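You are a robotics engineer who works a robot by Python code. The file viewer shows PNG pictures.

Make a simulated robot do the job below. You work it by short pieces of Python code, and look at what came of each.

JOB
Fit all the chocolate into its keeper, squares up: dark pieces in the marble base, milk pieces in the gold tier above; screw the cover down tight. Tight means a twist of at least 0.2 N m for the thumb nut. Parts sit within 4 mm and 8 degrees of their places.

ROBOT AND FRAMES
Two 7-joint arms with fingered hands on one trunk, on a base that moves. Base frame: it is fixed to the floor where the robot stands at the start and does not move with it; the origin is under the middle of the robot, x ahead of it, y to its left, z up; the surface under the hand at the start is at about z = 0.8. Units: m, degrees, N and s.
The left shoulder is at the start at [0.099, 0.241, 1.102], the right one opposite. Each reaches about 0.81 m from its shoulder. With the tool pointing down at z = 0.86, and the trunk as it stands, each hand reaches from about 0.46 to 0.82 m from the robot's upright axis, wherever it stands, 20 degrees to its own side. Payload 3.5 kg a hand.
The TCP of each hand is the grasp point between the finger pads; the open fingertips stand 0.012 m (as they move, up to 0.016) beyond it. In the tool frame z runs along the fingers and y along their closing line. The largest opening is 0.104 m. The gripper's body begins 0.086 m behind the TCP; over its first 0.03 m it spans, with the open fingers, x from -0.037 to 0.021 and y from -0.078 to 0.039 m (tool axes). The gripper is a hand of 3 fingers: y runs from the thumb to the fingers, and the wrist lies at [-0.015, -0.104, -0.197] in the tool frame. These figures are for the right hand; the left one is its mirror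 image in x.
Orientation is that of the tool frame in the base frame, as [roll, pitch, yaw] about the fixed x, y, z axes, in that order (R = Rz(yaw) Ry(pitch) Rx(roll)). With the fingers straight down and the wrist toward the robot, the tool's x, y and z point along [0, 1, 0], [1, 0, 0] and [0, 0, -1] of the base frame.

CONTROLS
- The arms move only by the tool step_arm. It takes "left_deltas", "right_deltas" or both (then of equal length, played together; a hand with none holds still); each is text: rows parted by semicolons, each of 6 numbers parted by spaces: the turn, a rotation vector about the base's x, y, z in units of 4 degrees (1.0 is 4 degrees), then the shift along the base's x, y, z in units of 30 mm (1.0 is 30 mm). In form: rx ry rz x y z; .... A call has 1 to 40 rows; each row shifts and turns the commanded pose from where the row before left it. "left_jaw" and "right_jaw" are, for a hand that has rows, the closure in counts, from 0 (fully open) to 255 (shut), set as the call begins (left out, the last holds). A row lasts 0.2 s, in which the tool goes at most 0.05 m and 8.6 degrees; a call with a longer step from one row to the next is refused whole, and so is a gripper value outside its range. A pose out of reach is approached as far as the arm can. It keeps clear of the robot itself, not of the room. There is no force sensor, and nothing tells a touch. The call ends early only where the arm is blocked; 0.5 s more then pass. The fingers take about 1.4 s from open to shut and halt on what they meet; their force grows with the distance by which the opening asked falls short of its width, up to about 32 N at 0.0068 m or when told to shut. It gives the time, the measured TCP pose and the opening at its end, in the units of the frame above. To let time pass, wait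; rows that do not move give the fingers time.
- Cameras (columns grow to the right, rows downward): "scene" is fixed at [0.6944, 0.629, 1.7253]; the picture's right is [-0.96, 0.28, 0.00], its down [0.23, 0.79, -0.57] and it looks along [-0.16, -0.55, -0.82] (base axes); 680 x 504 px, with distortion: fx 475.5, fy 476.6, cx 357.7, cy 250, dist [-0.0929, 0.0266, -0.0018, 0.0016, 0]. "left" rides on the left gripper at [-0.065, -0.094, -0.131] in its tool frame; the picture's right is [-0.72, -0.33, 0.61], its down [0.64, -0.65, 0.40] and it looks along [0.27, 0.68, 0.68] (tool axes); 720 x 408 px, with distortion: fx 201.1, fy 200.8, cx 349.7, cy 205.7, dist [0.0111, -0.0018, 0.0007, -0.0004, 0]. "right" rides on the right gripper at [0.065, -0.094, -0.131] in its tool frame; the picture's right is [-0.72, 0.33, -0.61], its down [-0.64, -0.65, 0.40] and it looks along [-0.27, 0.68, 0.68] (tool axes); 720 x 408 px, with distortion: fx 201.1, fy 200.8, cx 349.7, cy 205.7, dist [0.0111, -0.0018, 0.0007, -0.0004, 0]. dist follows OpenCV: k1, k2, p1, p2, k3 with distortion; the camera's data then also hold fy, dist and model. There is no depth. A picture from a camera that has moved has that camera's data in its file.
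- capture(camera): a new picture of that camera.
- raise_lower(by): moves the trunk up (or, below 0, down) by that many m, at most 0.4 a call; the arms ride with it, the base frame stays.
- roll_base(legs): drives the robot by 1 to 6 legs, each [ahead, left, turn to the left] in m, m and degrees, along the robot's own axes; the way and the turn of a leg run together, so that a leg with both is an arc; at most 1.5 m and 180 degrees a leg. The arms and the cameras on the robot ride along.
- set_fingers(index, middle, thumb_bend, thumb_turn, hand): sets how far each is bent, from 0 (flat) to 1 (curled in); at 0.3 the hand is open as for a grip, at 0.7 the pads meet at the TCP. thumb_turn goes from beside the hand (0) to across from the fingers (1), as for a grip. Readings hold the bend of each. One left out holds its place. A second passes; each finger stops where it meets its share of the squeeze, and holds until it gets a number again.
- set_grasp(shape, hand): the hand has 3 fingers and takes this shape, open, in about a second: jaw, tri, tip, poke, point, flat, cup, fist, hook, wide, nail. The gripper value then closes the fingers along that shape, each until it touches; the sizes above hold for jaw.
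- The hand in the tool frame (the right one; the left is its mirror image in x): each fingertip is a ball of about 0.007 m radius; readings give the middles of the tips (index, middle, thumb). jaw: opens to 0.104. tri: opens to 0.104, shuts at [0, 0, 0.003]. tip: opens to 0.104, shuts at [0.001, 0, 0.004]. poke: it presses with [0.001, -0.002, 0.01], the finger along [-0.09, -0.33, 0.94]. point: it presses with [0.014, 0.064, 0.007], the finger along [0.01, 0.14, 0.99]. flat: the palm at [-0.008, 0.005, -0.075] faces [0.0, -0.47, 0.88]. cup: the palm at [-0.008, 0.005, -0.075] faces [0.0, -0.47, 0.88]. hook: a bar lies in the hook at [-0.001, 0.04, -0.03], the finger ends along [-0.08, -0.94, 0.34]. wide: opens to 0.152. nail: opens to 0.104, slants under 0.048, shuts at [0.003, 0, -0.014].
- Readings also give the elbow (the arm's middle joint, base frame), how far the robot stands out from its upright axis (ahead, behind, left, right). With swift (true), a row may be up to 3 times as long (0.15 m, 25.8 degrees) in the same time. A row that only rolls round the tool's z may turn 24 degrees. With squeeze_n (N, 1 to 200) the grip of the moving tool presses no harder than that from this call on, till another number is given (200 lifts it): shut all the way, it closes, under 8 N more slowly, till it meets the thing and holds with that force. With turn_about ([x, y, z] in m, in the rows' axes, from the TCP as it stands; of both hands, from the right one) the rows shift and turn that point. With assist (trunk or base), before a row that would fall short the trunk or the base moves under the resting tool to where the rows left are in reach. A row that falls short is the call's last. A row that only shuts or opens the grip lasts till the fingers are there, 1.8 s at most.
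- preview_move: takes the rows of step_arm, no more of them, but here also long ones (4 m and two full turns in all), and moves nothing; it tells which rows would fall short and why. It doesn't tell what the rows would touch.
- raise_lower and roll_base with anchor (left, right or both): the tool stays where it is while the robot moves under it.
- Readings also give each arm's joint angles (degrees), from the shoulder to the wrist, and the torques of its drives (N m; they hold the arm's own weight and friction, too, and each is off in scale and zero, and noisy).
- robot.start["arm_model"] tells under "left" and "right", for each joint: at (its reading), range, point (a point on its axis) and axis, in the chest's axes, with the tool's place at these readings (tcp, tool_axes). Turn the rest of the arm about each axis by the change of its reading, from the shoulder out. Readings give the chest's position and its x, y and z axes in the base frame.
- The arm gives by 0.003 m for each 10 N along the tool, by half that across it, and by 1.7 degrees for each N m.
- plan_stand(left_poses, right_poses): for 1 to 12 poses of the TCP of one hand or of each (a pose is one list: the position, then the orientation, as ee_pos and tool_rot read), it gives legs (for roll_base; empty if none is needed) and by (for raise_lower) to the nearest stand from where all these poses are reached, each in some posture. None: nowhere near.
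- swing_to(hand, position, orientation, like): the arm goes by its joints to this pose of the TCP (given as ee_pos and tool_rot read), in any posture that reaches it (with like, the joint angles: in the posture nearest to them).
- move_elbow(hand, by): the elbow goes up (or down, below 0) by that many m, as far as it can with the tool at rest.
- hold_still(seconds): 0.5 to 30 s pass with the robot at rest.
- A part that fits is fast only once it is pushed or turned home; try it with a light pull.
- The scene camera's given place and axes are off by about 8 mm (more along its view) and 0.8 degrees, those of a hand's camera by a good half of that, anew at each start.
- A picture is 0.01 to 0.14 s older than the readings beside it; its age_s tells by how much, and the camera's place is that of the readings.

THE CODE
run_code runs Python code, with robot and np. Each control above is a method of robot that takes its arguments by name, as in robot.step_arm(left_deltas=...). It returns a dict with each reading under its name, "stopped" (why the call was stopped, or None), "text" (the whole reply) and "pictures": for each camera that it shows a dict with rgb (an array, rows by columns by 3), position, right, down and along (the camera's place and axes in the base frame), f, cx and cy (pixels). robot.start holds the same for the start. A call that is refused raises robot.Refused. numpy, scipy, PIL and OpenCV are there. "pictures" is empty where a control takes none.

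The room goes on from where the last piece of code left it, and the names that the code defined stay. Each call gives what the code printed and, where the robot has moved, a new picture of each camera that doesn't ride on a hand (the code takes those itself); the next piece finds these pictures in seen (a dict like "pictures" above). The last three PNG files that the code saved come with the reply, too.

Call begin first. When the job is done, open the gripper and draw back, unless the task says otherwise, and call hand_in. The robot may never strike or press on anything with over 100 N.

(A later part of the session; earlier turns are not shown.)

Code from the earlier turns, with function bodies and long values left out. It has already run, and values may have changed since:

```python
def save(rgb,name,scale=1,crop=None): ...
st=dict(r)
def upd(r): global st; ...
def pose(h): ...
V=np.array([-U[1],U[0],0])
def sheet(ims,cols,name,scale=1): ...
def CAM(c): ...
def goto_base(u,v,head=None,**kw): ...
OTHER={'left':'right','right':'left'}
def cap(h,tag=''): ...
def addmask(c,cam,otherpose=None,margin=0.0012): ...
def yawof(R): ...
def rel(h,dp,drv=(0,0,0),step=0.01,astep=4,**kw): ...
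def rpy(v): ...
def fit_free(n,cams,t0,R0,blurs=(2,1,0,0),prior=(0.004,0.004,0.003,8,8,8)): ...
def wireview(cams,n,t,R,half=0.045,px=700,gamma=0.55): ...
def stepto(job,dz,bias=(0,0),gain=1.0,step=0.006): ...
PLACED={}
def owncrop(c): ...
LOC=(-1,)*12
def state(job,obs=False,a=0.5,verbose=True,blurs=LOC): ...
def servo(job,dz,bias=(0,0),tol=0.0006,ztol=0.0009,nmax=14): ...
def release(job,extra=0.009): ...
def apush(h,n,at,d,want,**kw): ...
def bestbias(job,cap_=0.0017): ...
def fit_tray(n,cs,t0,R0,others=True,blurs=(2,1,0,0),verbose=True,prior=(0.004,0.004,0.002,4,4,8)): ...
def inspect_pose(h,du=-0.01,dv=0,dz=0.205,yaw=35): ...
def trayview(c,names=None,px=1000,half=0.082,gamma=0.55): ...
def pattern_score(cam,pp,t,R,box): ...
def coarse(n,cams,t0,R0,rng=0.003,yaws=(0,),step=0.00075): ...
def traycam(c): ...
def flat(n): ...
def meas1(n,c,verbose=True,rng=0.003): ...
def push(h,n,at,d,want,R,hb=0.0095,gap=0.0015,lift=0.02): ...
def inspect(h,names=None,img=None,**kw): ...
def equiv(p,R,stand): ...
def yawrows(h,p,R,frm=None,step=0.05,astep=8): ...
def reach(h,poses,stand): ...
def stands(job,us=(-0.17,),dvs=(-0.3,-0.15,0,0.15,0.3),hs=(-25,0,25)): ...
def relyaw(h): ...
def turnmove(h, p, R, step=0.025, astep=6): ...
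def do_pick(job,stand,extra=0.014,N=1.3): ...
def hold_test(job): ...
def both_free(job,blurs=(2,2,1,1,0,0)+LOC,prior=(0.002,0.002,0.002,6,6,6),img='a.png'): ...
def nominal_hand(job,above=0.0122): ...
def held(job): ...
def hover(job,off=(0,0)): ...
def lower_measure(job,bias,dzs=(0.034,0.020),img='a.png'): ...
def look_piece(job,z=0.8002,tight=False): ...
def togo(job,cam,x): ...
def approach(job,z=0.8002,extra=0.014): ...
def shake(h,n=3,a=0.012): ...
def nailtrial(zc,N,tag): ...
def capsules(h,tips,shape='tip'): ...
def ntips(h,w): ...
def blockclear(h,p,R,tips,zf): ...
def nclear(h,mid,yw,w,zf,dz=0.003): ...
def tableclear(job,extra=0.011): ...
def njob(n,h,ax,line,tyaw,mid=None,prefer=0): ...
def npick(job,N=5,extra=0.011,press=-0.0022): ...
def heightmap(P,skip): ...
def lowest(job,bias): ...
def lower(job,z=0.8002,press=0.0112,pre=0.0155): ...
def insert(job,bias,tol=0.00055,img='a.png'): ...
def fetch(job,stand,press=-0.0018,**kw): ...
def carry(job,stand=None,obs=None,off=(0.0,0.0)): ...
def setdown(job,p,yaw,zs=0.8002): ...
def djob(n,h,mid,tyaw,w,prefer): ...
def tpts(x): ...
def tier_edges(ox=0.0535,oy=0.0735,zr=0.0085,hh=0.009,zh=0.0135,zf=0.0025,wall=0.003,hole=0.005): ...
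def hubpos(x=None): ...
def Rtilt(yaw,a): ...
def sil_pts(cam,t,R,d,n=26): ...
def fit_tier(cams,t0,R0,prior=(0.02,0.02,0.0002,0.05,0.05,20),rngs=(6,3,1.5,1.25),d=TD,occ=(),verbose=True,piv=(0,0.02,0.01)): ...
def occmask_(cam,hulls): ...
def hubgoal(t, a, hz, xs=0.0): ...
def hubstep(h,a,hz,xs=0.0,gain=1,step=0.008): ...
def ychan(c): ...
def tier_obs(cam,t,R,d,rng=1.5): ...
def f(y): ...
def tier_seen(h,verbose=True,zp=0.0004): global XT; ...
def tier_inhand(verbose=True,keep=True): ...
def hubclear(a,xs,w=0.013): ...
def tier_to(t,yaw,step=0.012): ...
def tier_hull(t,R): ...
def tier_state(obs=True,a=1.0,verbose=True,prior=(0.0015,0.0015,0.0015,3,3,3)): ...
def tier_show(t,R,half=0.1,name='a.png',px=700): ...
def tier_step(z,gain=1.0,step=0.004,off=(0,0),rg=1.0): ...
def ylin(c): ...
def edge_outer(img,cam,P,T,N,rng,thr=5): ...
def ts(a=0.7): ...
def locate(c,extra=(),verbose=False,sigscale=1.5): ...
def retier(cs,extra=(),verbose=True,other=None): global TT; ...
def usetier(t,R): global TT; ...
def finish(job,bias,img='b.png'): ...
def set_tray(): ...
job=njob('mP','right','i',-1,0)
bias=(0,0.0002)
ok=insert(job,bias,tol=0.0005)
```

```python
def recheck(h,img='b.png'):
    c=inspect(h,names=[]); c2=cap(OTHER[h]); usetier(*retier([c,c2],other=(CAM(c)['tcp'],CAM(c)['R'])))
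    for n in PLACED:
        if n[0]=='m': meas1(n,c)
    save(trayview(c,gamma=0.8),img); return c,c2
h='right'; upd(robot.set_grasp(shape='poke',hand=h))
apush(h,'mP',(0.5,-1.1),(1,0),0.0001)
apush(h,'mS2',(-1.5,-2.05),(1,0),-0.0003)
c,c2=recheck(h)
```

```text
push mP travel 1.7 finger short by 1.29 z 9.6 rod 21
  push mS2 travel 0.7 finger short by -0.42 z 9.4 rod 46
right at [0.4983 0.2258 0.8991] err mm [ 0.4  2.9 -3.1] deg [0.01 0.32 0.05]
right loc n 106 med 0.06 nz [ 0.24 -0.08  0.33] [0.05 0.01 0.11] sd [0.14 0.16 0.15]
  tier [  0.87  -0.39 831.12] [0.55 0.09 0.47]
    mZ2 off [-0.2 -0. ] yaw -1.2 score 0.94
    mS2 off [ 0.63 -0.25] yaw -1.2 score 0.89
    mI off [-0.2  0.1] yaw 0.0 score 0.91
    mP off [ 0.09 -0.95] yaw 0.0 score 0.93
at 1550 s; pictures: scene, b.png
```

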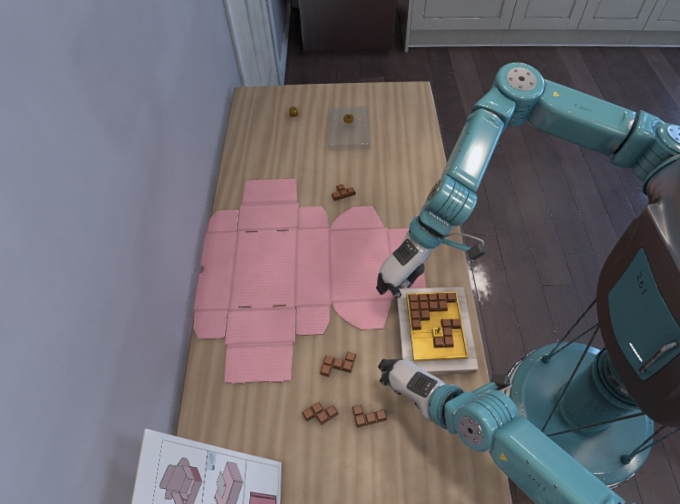

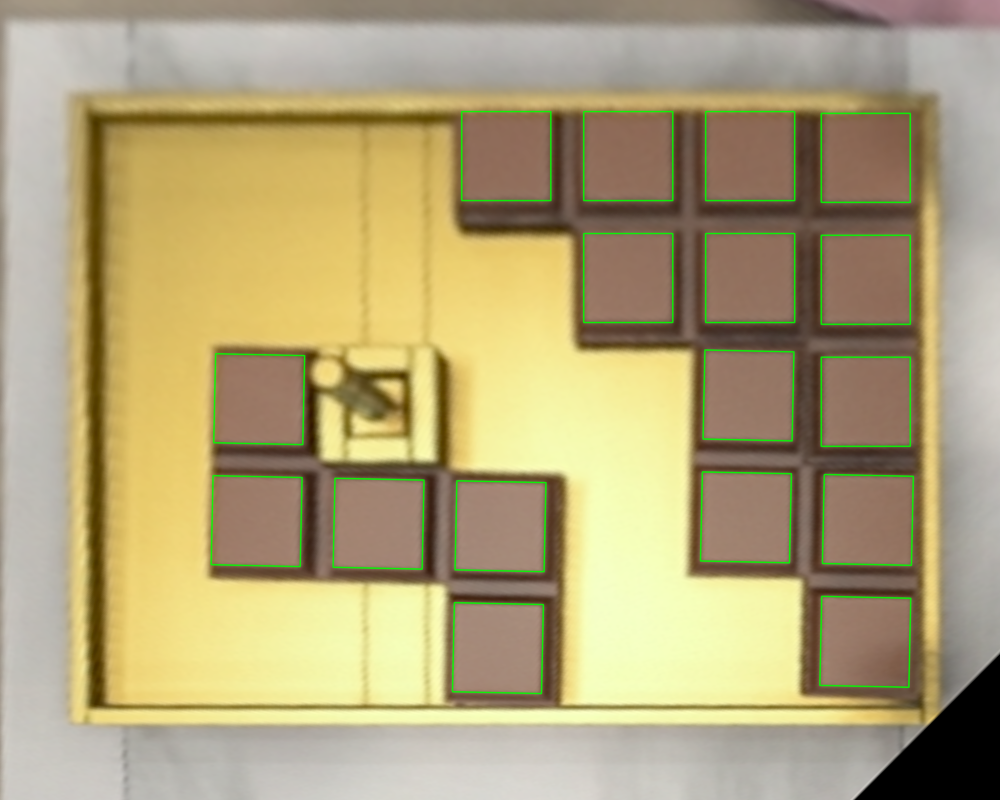

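```python
def insert(job,bias,tol=0.00055,img='a.png'):
    h=job['h']; dzf=lowest(job,bias)+0.0009; print('release height %.1f'%(dzf*1e3))
    d1=max(0.0095,dzf+0.0015)
    ok=servo(job,d1,bias,tol=tol,ztol=0.0012)
    if not ok: return False
    stepto(job,dzf,bias,step=0.002)
    ok=servo(job,dzf,bias,tol=tol*(1.1 if dzf>0.0045 else 2.2),ztol=0.0009 if dzf>0.0045 else 0.0013,nmax=12)
    state(job,True,a=0); sheet(wireview(job['cams'],job['n'],*job['seen'],px=600),2,img)
    return ok
job=njob('mZ1','right','j',-2,90,prefer=60)
stands(job,us=(-0.13,),dvs=(0,0.05,0.1,0.2),hs=(0,))
fetch(job,(-0.13,0.50,0))
bias=bestbias(job,0.0015)
```

```text
mZ1 right pickyaw 70 at [0.542 0.427] near {} rod 18
mZ1 right pickyaw 70 [0.5421 0.4268]
  u -0.13 head 0 [(0, '-'), (0.05, 'ok'), (0.1, 'ok'), (0.2, 'ok')]
left at [0.524  0.5611 1.0035] err mm [2.3 0.4 3.5] deg [ 0.09 -0.05 -0.1 ]
base [-0.133   0.4973] -13.2
piece [ 0.6406  0.2985  0.8007 57.7749] spread [0.9 0.4 0.2 0.1] rms 4.1
down: above -2.5 xy [0.3 1. ] w 49.8 tries 1
widths 33.4 33.3 33.3 (piece 38.8)
bias [0. 0.] {'wall': np.float64(1.1), 'post': np.float64(1.3), 'mZ2': np.float64(1.0), 'mS2': np.float64(0.8), 'mP': np.float64(1.3)}
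at 1577 s; pictures: scene, hold.png
```

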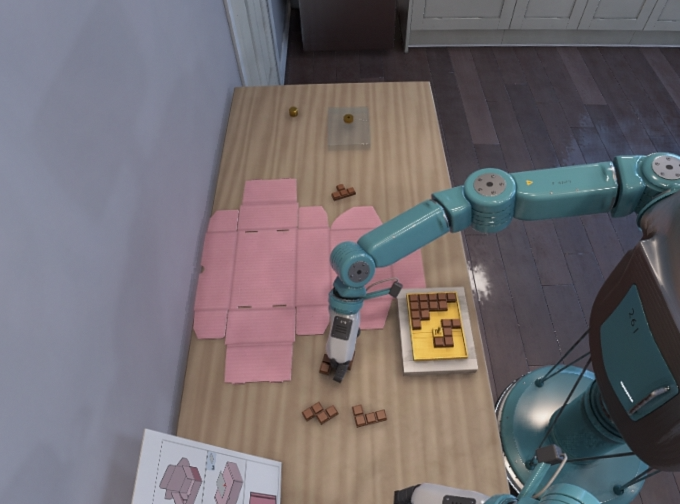

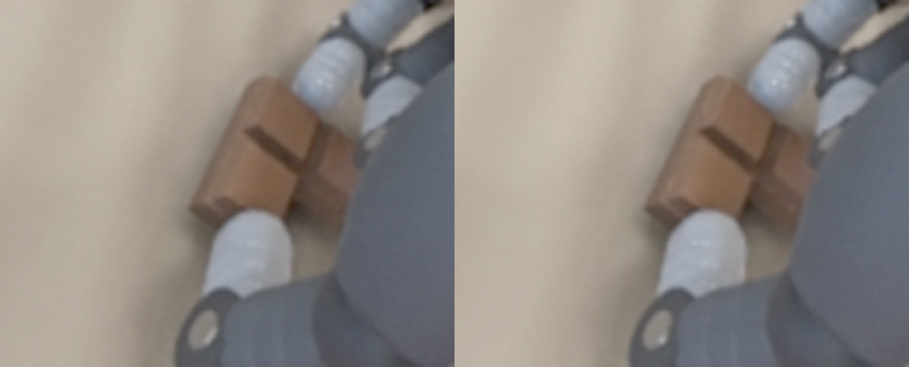

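```python
carry(job,obs=dict(du=0.0,dv=0.14,dz=0.175,yaw=58,lean=12))
lower_measure(job,bias)
```

```text
base [-0.1615  0.4221] -12.2
left at [0.5637 0.3345 0.9392] err mm [ 0.8  2.5 -3.2] deg [-0.29  0.22  0.2 ]
left at [0.5638 0.33   0.8956] err mm [ 0.9 -2.   3.2] deg [0.19 0.07 0.2 ]
  kept [-0.8  1.4 33.7] [-0.  0. -0.]  seen [-0.4 -0.5 33.1] [-1.1  1.1  1.7] rms [3.2, 5.1] w 0.0333 loc 65 64
  kept [ 0.7  1.6 21.8] [ 0.1  0.1 -0.1]  seen [ 0.8  1.9 21.6] [ 0.7 -0.1 -0.1] rms [3.5, 4.7] w 0.0333 loc 64 63
at 1591 s; pictures: scene, a.png
```

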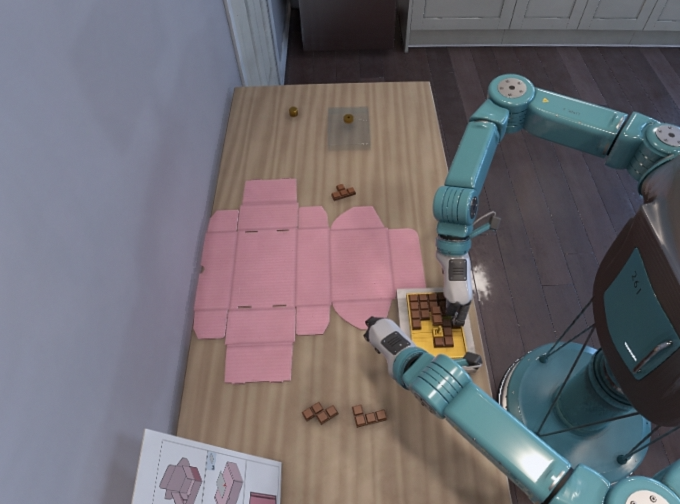

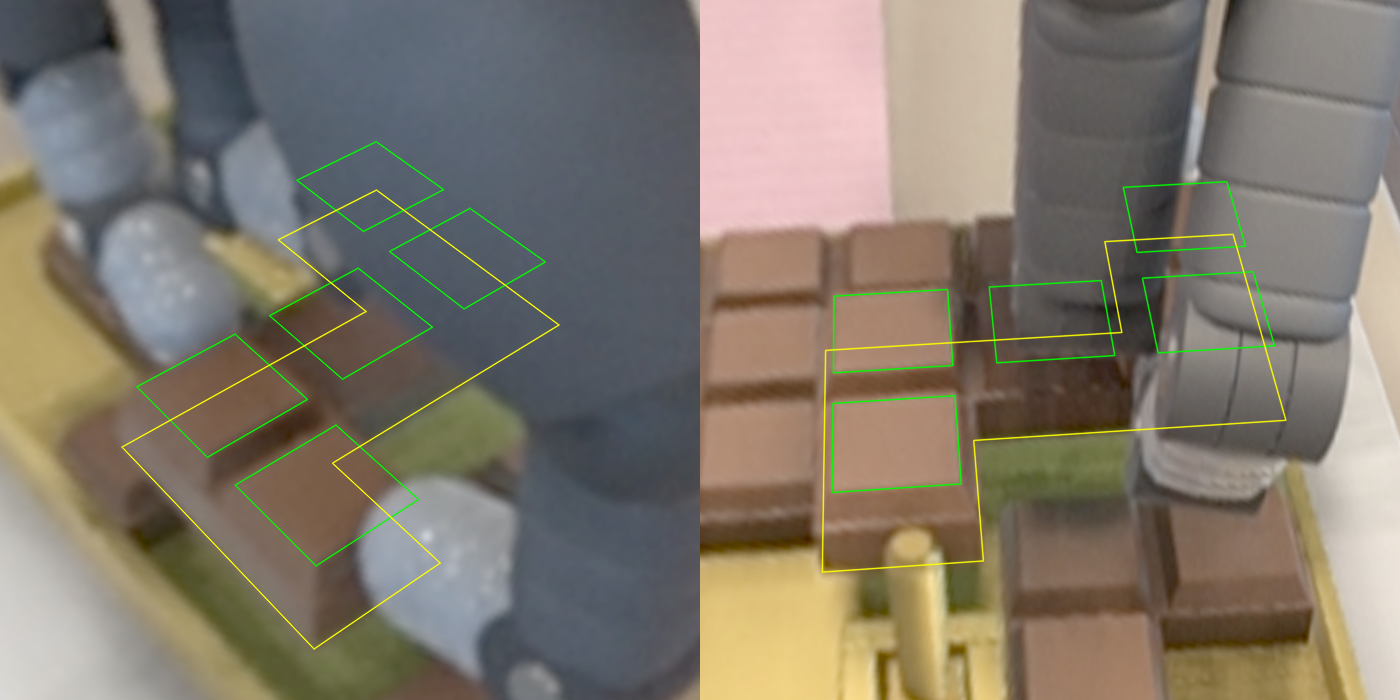

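```python
bias=(0,-0.0001)
stepto(job,0.0145,bias); state(job,True); ok=insert(job,bias,tol=0.00045)
print(ok)
if ok:
    release(job,0.007); rel('right',[0,0,0.008],step=0.004); rel('left',0.04*V,step=0.015); c,c2=finish(job,bias)
```

```text
kept [ 0.6  0.2 12.2] [-0.  -0.1 -0.1]  seen [ 0.6  0.2 12.1] [ 0.2 -0.2 -0.3] rms [3.2, 4.4] w 0.0333 loc 65 61
release height 8.1
   servo [0.56 0.3  2.52] [ 0.1 -0.1 -0.2] max 0.66
   servo [0.63 0.3  0.83] [ 0.1 -0.1 -0.2] max 0.73
   servo [-0.47 -0.45  0.49] [ 0.1 -0.1  0.3] max 0.63
   servo [ 0.37 -0.7  -0.47] [ 0.1 -0.1  0.3] max 0.87
   servo [ 0.49 -0.84  0.22] [-0.4  0.5 -0.2] max 0.92
   servo [-0.35 -0.61  0.15] [ 0.1 -0.1 -0.2] max 0.71
   servo [-0.4   0.32  0.13] [ 0.1 -0.1 -0.2] max 0.49
   servo [0.63 0.37 0.55] [0.1 0.  0.2] max 0.75
   servo [0.57 0.4  0.66] [0.1 0.  0.3] max 0.73
   servo [-0.95 -0.49 -1.12] [ 0.  -0.1 -0.2] max 1.06
   servo [0.09 0.55 0.19] [ 0.   0.  -0.2] max 0.66
   servo [-0.11  0.84  0.39] [ 0.   0.  -0.2] max 0.94
   servo [-0.32 -0.21  0.07] [-0.5  0.   0.3] max 0.49
  kept [-0.3 -0.3  8.2] [-0.5  0.   0.3]  seen [-1.  -0.6  7.5] [ 0.5  1.1 -1.3] rms [4.2, 4.6] w 0.0333 loc 65 61
True
opened 0.043
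opened 0.043
right at [0.5005 0.2206 0.9031] err mm [ 2.6 -2.3  0.9] deg [ 0.44 -0.08 -0.16]
right loc n 104 med 0.07 nz [ 0.68  0.32 -0.12] [ 0.03 -0.03  0.11] sd [0.15 0.17 0.16]
  tier [  0.74  -0.32 831.05] [0.59 0.08 0.41]
    mZ2 off [-0.2 -0.2] yaw -1.2 score 0.94
    mS2 off [ 0.73 -0.45] yaw -1.2 score 0.91
    mI off [ 0.  -0.1] yaw 0.3 score 0.92
    mP off [ 0.19 -1.05] yaw 0.0 score 0.93
    mZ1 off [-0.45 -0.5 ] yaw -0.6 score 0.93
observer:    mZ1 off [-0.35 -0.95] yaw -0.6 score 0.86
at 1607 s; pictures: scene, a.png, b.png
```

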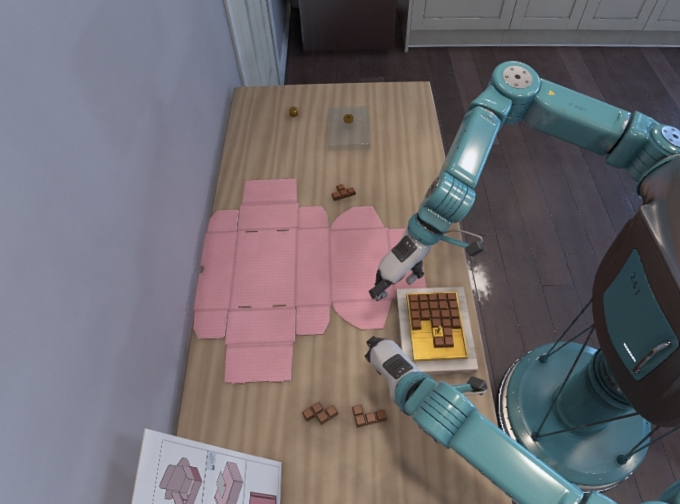

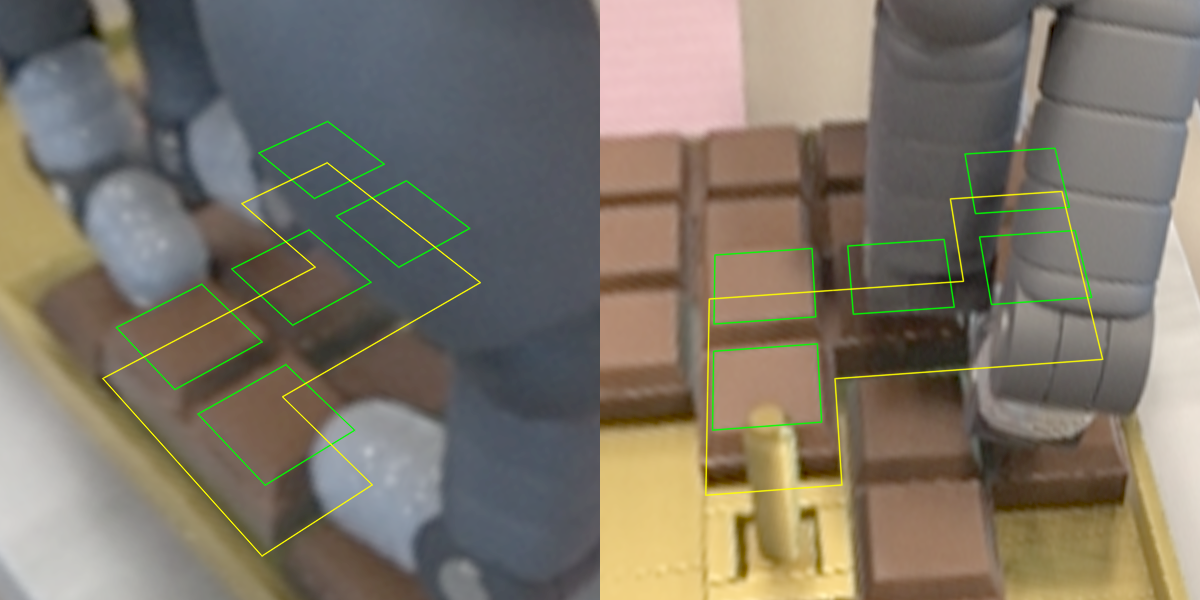

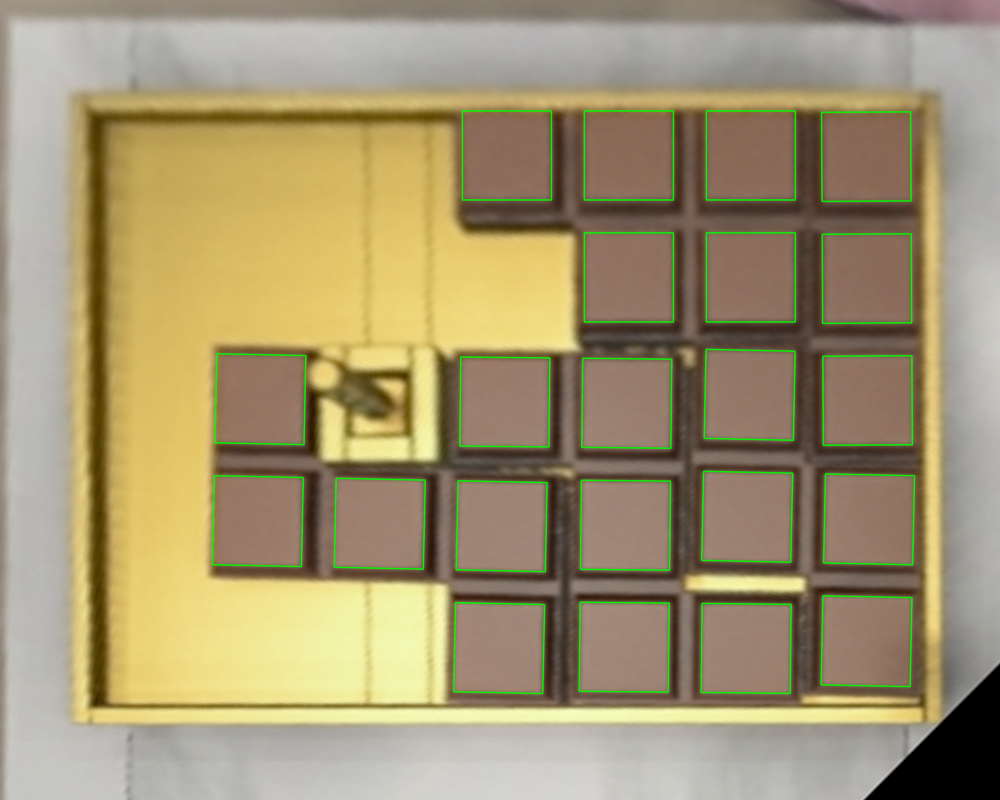

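```python
job=njob('mL','left','i',3,0,prefer=-60)
stands(job,us=(-0.15,),dvs=(-0.3,-0.2,-0.1),hs=(0,))
fetch(job,(-0.15,0.335,0))
bias=bestbias(job,0.0015)
carry(job,obs=dict(du=-0.06,dv=0.16,dz=0.165,yaw=40,lean=12))
lower_measure(job,bias)
```

```text
mL left pickyaw -79 at [0.522 0.536] near {} rod 18
mL left pickyaw -79 [0.5218 0.5359]
  u -0.15 head 0 [(-0.3, '-'), (-0.2, '-'), (-0.1, '-')]
right at [0.4973 0.2227 0.9385] err mm [-2.1  1.8 -1.5] deg [ 0.1   0.03 -0.  ]
base [-0.1549  0.3353] -12.8
piece [  0.6301   0.4194   0.8002 177.7321] spread [1.2 1.  0.3 0.1] rms 4.1
down: above 4.9 xy [ 7.  -0.3] w 49.1 tries 5
Traceback (most recent call last):
  File "code138", line 3, in <module>
    fetch(job,(-0.15,0.335,0))
    ~~~~~^^^^^^^^^^^^^^^^^^^^^
  File "code70", line 32, in fetch
    goto_base(stand[0],stand[1],TH+stand[2]); npick(job,press=press,**kw)
                                              ~~~~~^^^^^^^^^^^^^^^^^^^^^^
  File "code68", line 27, in npick
    approach(job,extra=extra); lower(job,press=press,pre=0.0005)
                               ~~~~~^^^^^^^^^^^^^^^^^^^^^^^^^^^^
  File "code70", line 19, in lower
    if zv>press+0.0012: raise RuntimeError('too high')
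                        ^^^^^^^^^^^^^^^^^^^^^^^^^^^^^^
RuntimeError: too high
at 1626 s; pictures: scene
```

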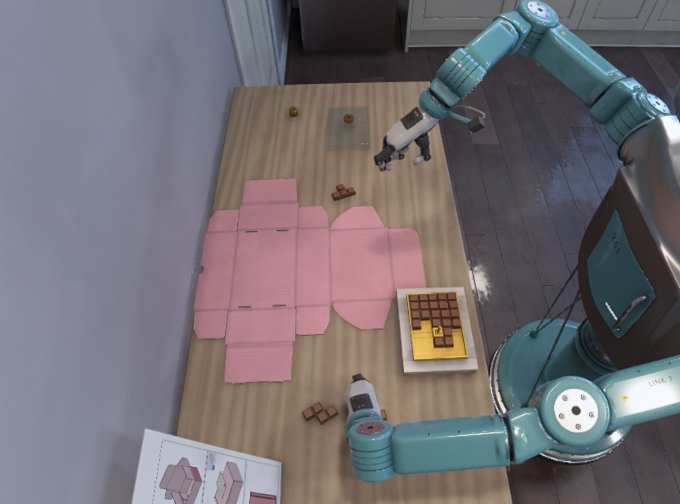

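```python
rel('left',[-0.004,0,0.02],step=0.005); rel('left',[-0.02,0,0.04],step=0.012)
goto_base(-0.09,0.36)
npick(job,press=-0.0018)
bias=bestbias(job,0.0015)
```

```text
base [-0.0924  0.3587] -12.7
piece [  0.6305   0.42     0.8007 177.7491] spread [0.4 0.7 0.8 0.1] rms 4.4
down: above -1.4 xy [0.5 0.2] w 49.1 tries 1
widths 33.4 33.0 33.1 (piece 38.8)
bias [-0.2  0.2] {'wall': np.float64(0.9), 'mZ2': np.float64(1.0)}
at 1646 s; pictures: scene, hold.png
```

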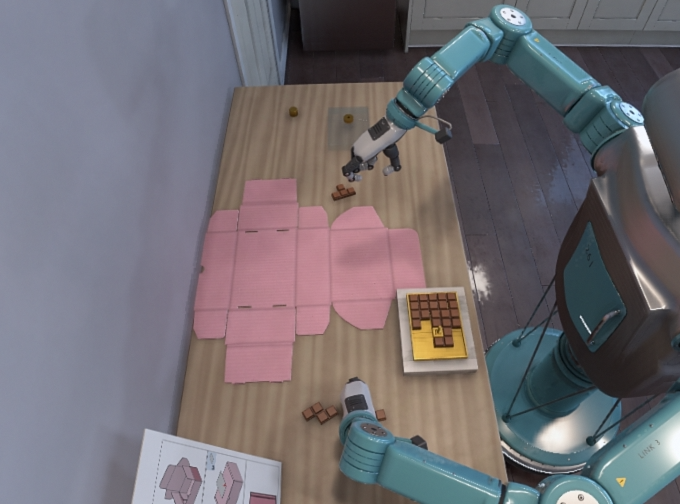

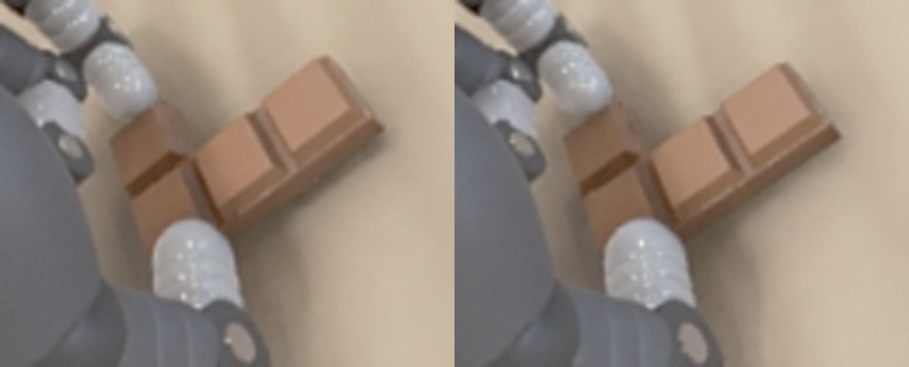

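```python
h='left'; cs=[job['c0'],cap(h)]; rel(h,[0,0,0.012],step=0.004); cs.append(cap(h)); shake(h,2,0.008); upd(robot.hold_still(seconds=5)); cs.append(cap(h)); print(st['left_width'])
for c in cs:
    cam=addmask(c,CAM(c)); t0=cam['tcp']+cam['R']@job['th']; R0=cam['R']@job['Rh']
    t,R,x,sd,infos=fit_free('mL',[cam],t0,R0,(2,1,1)+LOC,(0.001,0.002,0.001,8,8,5)); print(np.round(x[:3]*1e3,1),np.round(x[3:],1),np.round(sd[3:],1),round(infos[0]['rms'],1))
sheet([owncrop(c) for c in cs],4,'hold.png',0.6)
```

```text
0.0332
[0.1 1.5 0.4] [ 0.1 -3.1  0.6] [0.3 0.2 0.2] 4.5
[0.3 2.9 1.6] [ 2.1 -9.   1.3] [0.3 0.3 0.2] 4.7
[ 0.6  0.9 -1. ] [ 0.6 -6.4 -0.6] [0.4 0.3 0.2] 4.7
[ 0.6  1.2 -1.3] [ 1.8 -9.3 -0.4] [0.4 0.3 0.2] 4.5
at 1654 s; pictures: scene, hold.png
```

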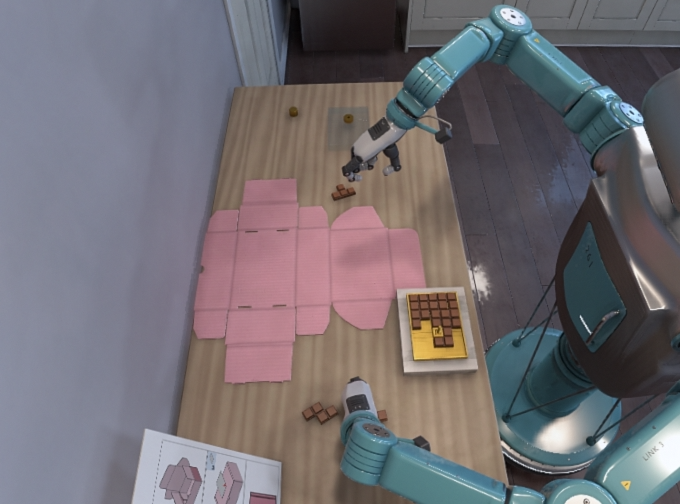

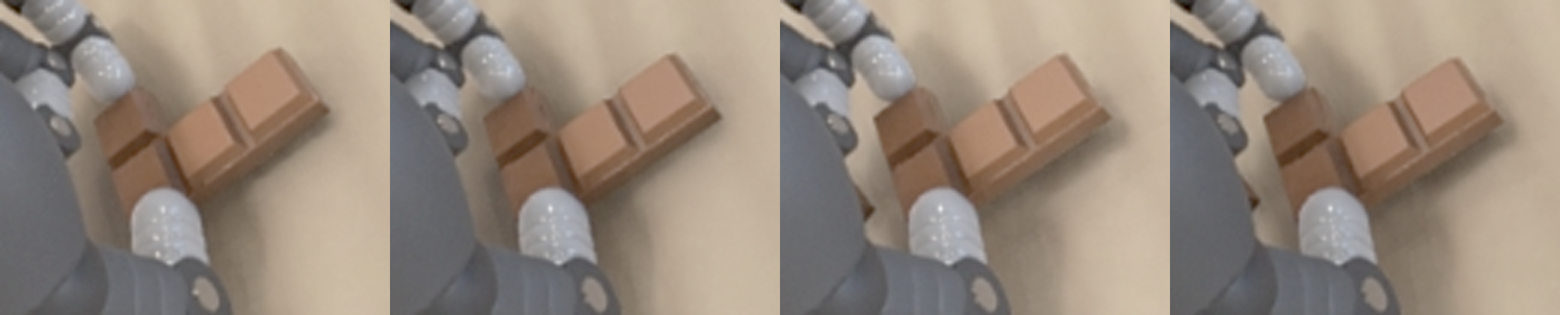

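```python
p,R=pose(h); rel(h,[0,0,-0.008],step=0.004); setdown(job,p,yawof(R))
job=njob('mL','left','i',2,0,prefer=-60)
npick(job,press=-0.0018)
```

```text
left at [0.6305 0.412  0.7998] err mm [2.3 0.  0.5] deg [-0.  -0.1 -0. ]
mL left pickyaw -80 at [0.51  0.546] near {} rod 6
piece [  0.6323   0.4236   0.8004 177.0426] spread [1.5 0.8 0.8 0.2] rms 4.3
down: above -2.4 xy [ 1. -1.] w 29.8 tries 1
widths 12.9 12.9 12.9 (piece 18.8)
at 1677 s; pictures: scene, hold.png
```

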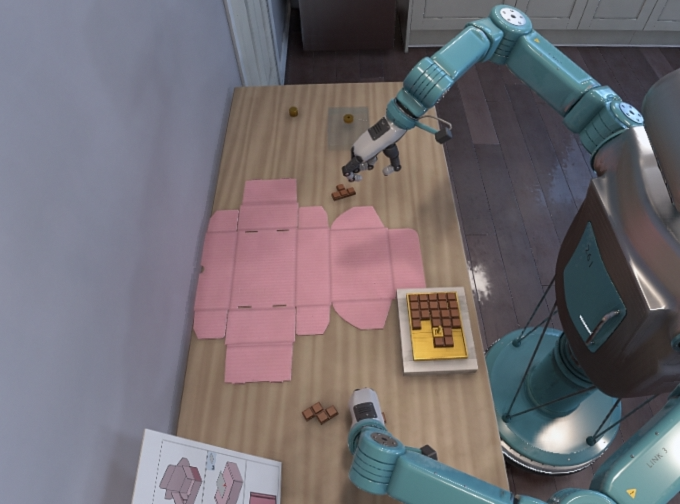

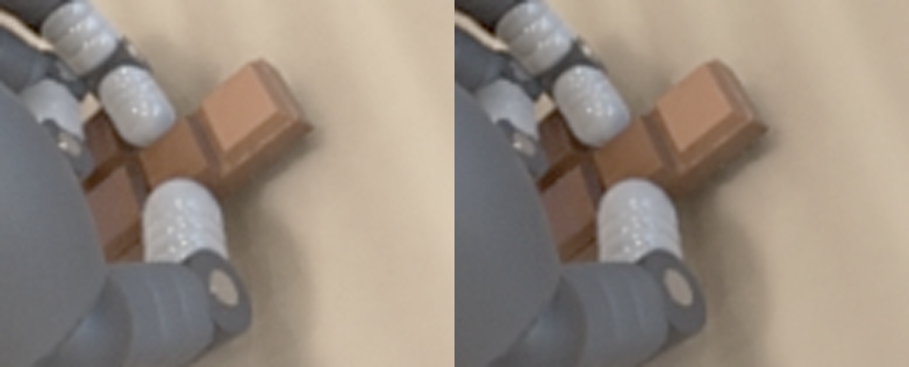

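```python
bias=bestbias(job,0.0015)
carry(job,obs=dict(du=-0.07,dv=0.16,dz=0.165,yaw=36,lean=12))
lower_measure(job,bias)
```

```text
bias [-0.2  0.2] {'wall': np.float64(0.9), 'mZ2': np.float64(1.0)}
left at [0.6175 0.4239 0.8544] err mm [-2.5 -0.5 -1.6] deg [0. 0. 0.]
base [-0.1652  0.3347] -12.7
right at [0.4664 0.1318 0.8836] err mm [ 2.9 -1.2  1.2] deg [ 0.37  0.16 -0.1 ]
  kept [-0.4  0.1 33. ] [ 0.2 -0.2 -0. ]  seen [-2.1  0.9 30.7] [ 3.3 -1.  -1.1] rms [3.4, 3.8] w 0.013 loc 56 93
  kept [-0.5  0.7 19.2] [ 0.1 -0.1 -0. ]  seen [-0.7  0.8 19.3] [ 0.2  0.2 -0.2] rms [4.3, 4.2] w 0.013 loc 55 89
at 1693 s; pictures: scene, a.png
```

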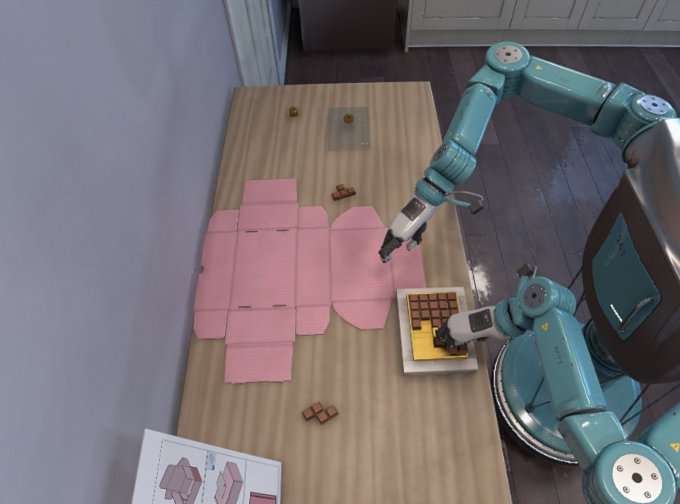

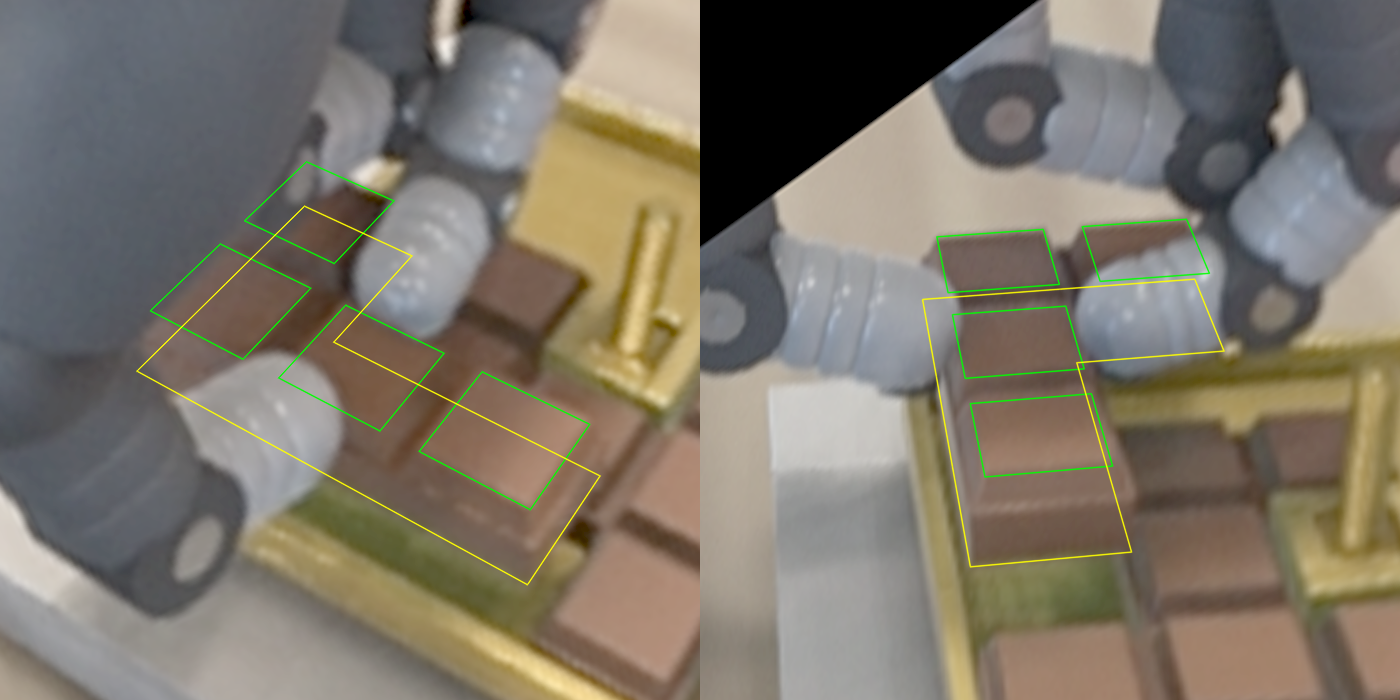

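```python
bias=(0.0,0.0)
stepto(job,0.0145,bias); state(job,True); ok=insert(job,bias,tol=0.00045)
print(ok)
if ok: c,c2=finish(job,bias)
```

```text
kept [-0.5 -1.  13.4] [-0.2  0.2  0.1]  seen [-0.7 -1.3 14.2] [-0.3 -0.2  0.1] rms [4.5, 3.8] w 0.013 loc 54 83
release height 7.6
   servo [-0.62 -1.12  4.29] [-0.3 -0.   0.1] max 1.15
   servo [ 0.29 -0.77  0.89] [-0.2 -0.   0.1] max 0.79
   servo [ 0.34 -0.84  0.41] [ 0.2 -0.   0. ] max 0.85
   servo [0.46 1.41 0.59] [ 0.3 -0.1  0.1] max 1.46
   servo [-0.42  0.12 -0.97] [-0.2 -0.   0.1] max 0.45
   servo [ 0.61 -0.57  0.38] [ 0.2  0.  -0.4] max 0.79
   servo [-0.29 -0.73 -0.1 ] [ 0.1 -0.1  0.2] max 0.78
   servo [-0.18  0.38  0.94] [-0.  -0.   0.3] max 0.50
   servo [-0.86  1.33 -0.28] [-0.   0.  -0.2] max 1.38
   servo [-0.25 -0.16 -0.09] [-0.  -0.  -0.3] max 0.42
  kept [-0.2 -0.2  7.4] [-0.  -0.  -0.3]  seen [-0.5 -0.8  8.3] [-0.7 -0.3 -0.6] rms [4.5, 4.3] w 0.013 loc 53 84
True
opened 0.0257
left at [0.5194 0.3109 0.9046] err mm [1.7 1.7 2.4] deg [-0.14 -0.    0.25]
left loc n 104 med 0.05 nz [ 1.06 -0.37  0.08] [-0.   -0.02  0.06] sd [0.14 0.18 0.15]
  tier [  0.85  -0.57 831.03] [0.46 0.12 0.55]
    mZ2 off [-0.2   0.35] yaw -1.2 score 0.80
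    mS2 off [ 0.63 -0.  ] yaw -1.2 score 0.94
    mI off [-0.1  0. ] yaw -0.3 score 0.93
    mP off [ 0.19 -0.75] yaw 0.0 score 0.95
    mZ1 off [-0.55 -0.05] yaw -0.6 score 0.93
    mL off [0.2 0.1] yaw -0.9 score 0.66
observer:    mL off [0.   0.85] yaw -0.0 score 0.73
at 1704 s; pictures: scene, a.png, b.png
```

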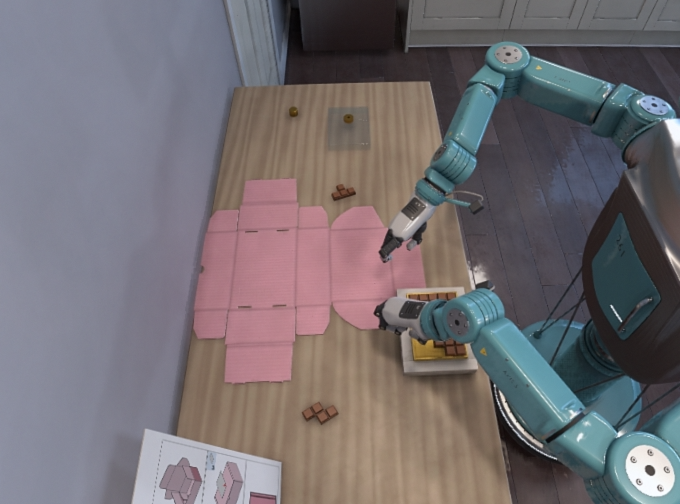

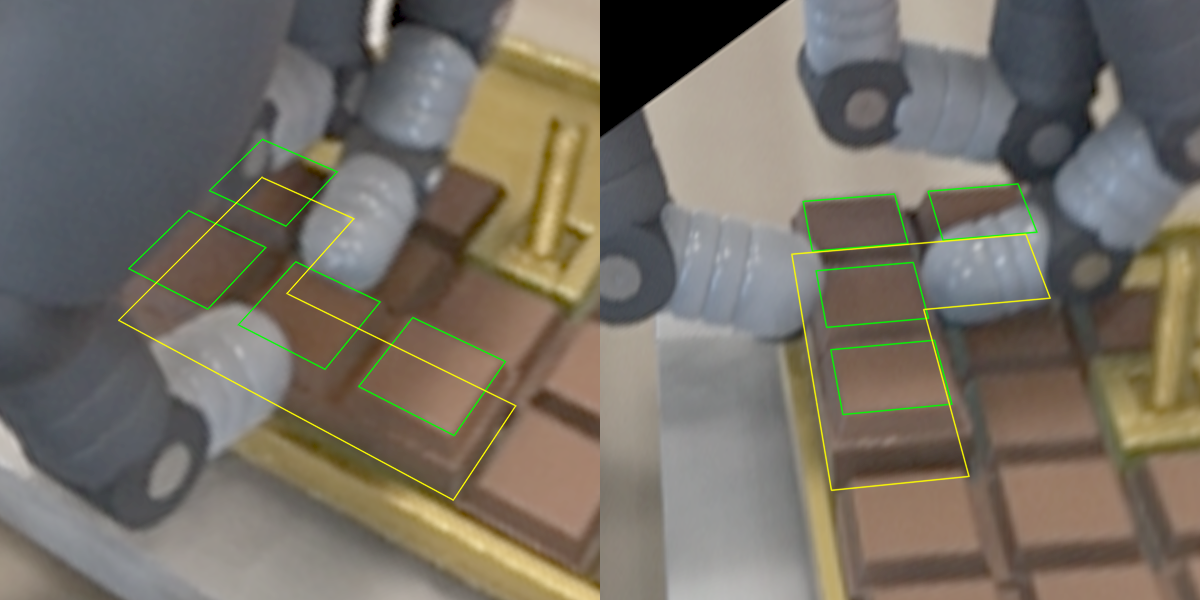

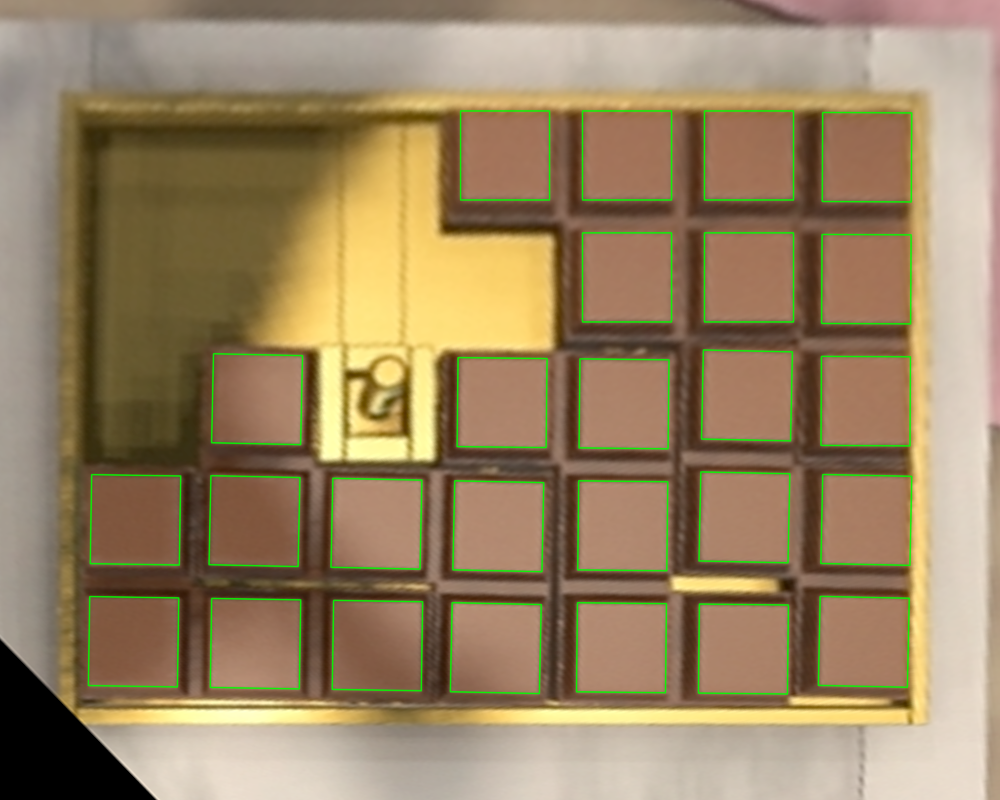

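```python
job=njob('mT','left','j',1,-90,mid=(1.15,2.5),prefer=-60); print(nclear('left',job['mid'],-90,job['w'],0.8344))
stands(job,us=(-0.09,),dvs=(-0.25,-0.18,-0.1),hs=(0,))
fetch(job,(-0.09,-0.19,0))
bias=bestbias(job,0.0015)
```

```text
mT left pickyaw -72 at [ 0.535 -0.025] near {} rod 6
0.006048905683584911
mT left pickyaw -72 [ 0.5351 -0.0253]
  u -0.09 head 0 [(-0.25, 'ok'), (-0.18, 'ok'), (-0.1, 'ok')]
left at [0.5087 0.4731 0.9972] err mm [-1.6 -1.7 -2.8] deg [-0.13  0.18 -0.4 ]
base [-0.0826 -0.1967] -11.7
piece [  0.5331  -0.1292   0.8004 185.2754] spread [1.6 1.  0.  0.2] rms 4.2
down: above -2.4 xy [-1.1  0.3] w 49.1 tries 2
widths 33.6 33.3 33.3 (piece 38.8)
bias [0.2 0. ] {'wall': np.float64(0.9), 'post': np.float64(1.5), 'mZ2': np.float64(1.0), 'mL': np.float64(0.8)}
at 1731 s; pictures: scene, hold.png
```

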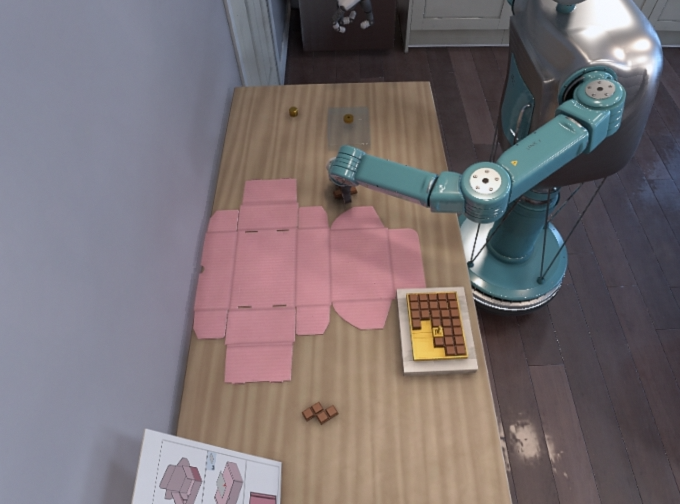

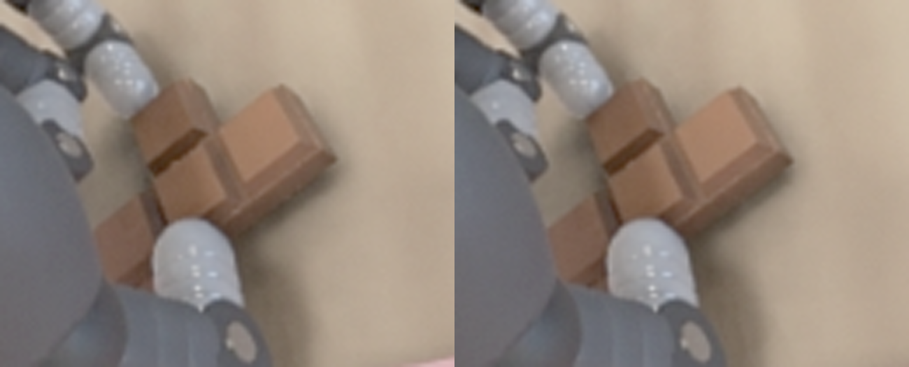

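```python
carry(job,obs=dict(du=-0.09,dv=0.11,dz=0.17,yaw=24,lean=12))
lower_measure(job,bias)
```

```text
base [-0.1717  0.3307] -12.3
right at [0.445  0.1575 0.9385] err mm [-4.4 -0.8  1.1] deg [-0.04 -0.31  0.1 ]
  kept [ 0.2 -0.7 32.2] [-0.1  0.4 -0.3]  seen [ 1.7 -0.5 30.5] [-0.1 -7.8 -1.3] rms [5.4, 5.0] w 0.033 loc 55 62
  kept [ 1.7  0.9 20.2] [-0.2 -0.2  0.1]  seen [ 1.7  0.9 20.2] [-0.1 -0.3  0.1] rms [5.4, 4.6] w 0.033 loc 53 62
at 1747 s; pictures: scene, a.png
```

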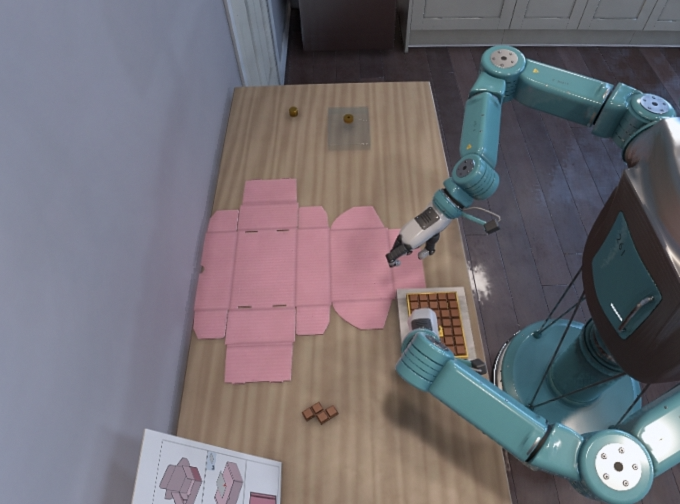

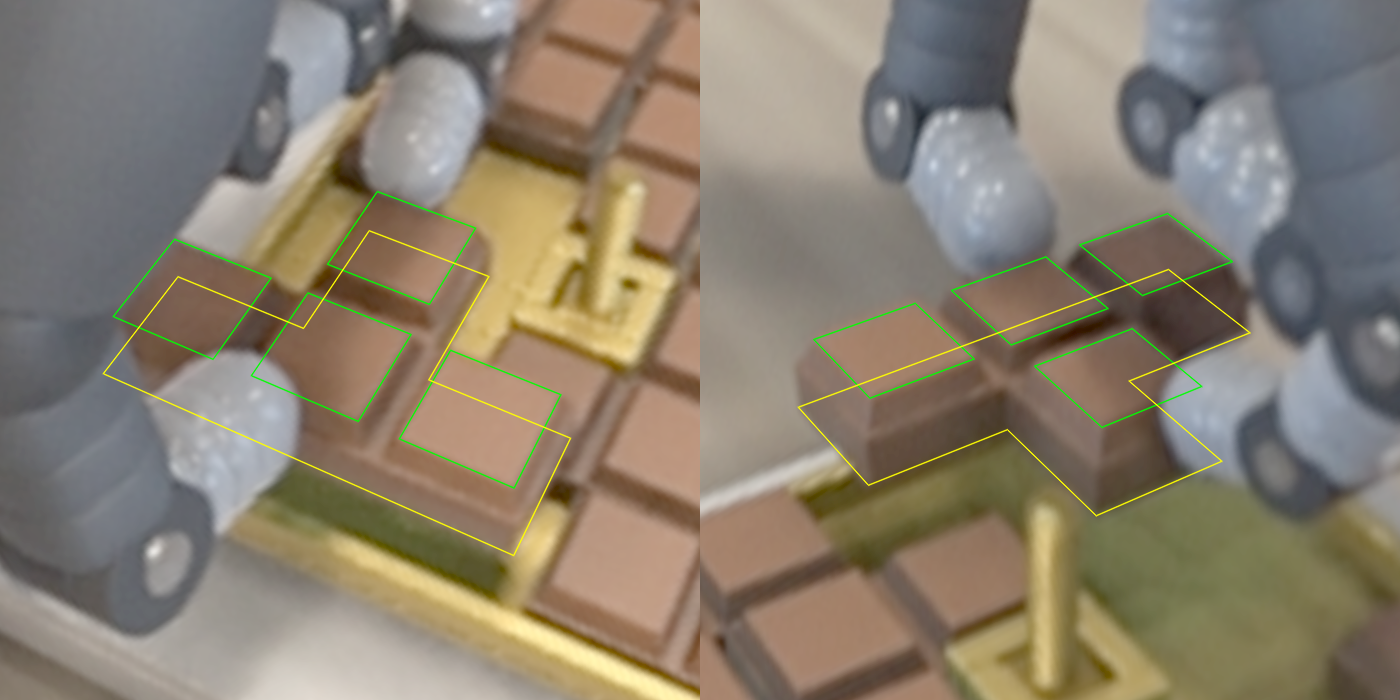

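```python
bias=(0.0002,0.0001)
stepto(job,0.0145,bias); state(job,True); ok=insert(job,bias,tol=0.00045)
print(ok)
if ok: c,c2=finish(job,bias)
```

```text
kept [ 1.1 -0.2 15.6] [ 0.4 -0.2  0.1]  seen [ 1.1 -0.2 15.6] [ 0.3 -0.4  0. ] rms [5.2, 4.5] w 0.033 loc 52 61
release height 2.2
   servo [ 0.9  -0.34  6.15] [ 0.3 -0.3  0. ] max 0.92
   servo [ 0.45 -0.59 -1.31] [-0.2  0.2  0.1] max 0.62
   servo [-0.28  0.62  0.79] [-0.1  0.2  0. ] max 0.63
   servo [-1.28 -0.52  0.38] [-0.1  0.2  0.1] max 1.30
   servo [-0.33  1.1   0.5 ] [ 0.3 -0.1  0.1] max 1.15
   servo [ 0.51 -0.4  -0.75] [ 0.1 -0.1 -0. ] max 0.51
   servo [0.28 0.96 0.72] [-0.3 -0.2  0.1] max 1.00
   servo [0.6  0.48 0.47] [-0.1  0.1 -0.2] max 0.65
  kept [0.8 0.6 2.7] [-0.1  0.1 -0.2]  seen [1.3 0.4 3.4] [ 0.8 -6.1 -0.2] rms [6.2, 5.6] w 0.0333 loc 51 63
True
opened 0.0443
left loc n 99 med 0.07 nz [ 0.53 -0.06 -0.86] [ 0.   -0.02  0.08] sd [0.13 0.18 0.16]
  tier [  0.83  -0.5  830.89] [0.47 0.14 0.74]
    mZ2 off [-0.1   0.25] yaw -1.5 score 0.82
    mS2 off [ 0.63 -0.  ] yaw -1.2 score 0.94
    mI off [-0.1  0. ] yaw -0.3 score 0.92
    mP off [ 0.19 -0.65] yaw 0.0 score 0.95
    mZ1 off [-0.55 -0.15] yaw -0.6 score 0.94
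    mL off [0.5 0.1] yaw -0.9 score 0.67
    mT off [0.75 0.2 ] yaw 0.9 score 0.65
observer:    mT off [1.85 3.6 ] yaw 6.3 score 0.73
at 1759 s; pictures: scene, a.png, b.png
```

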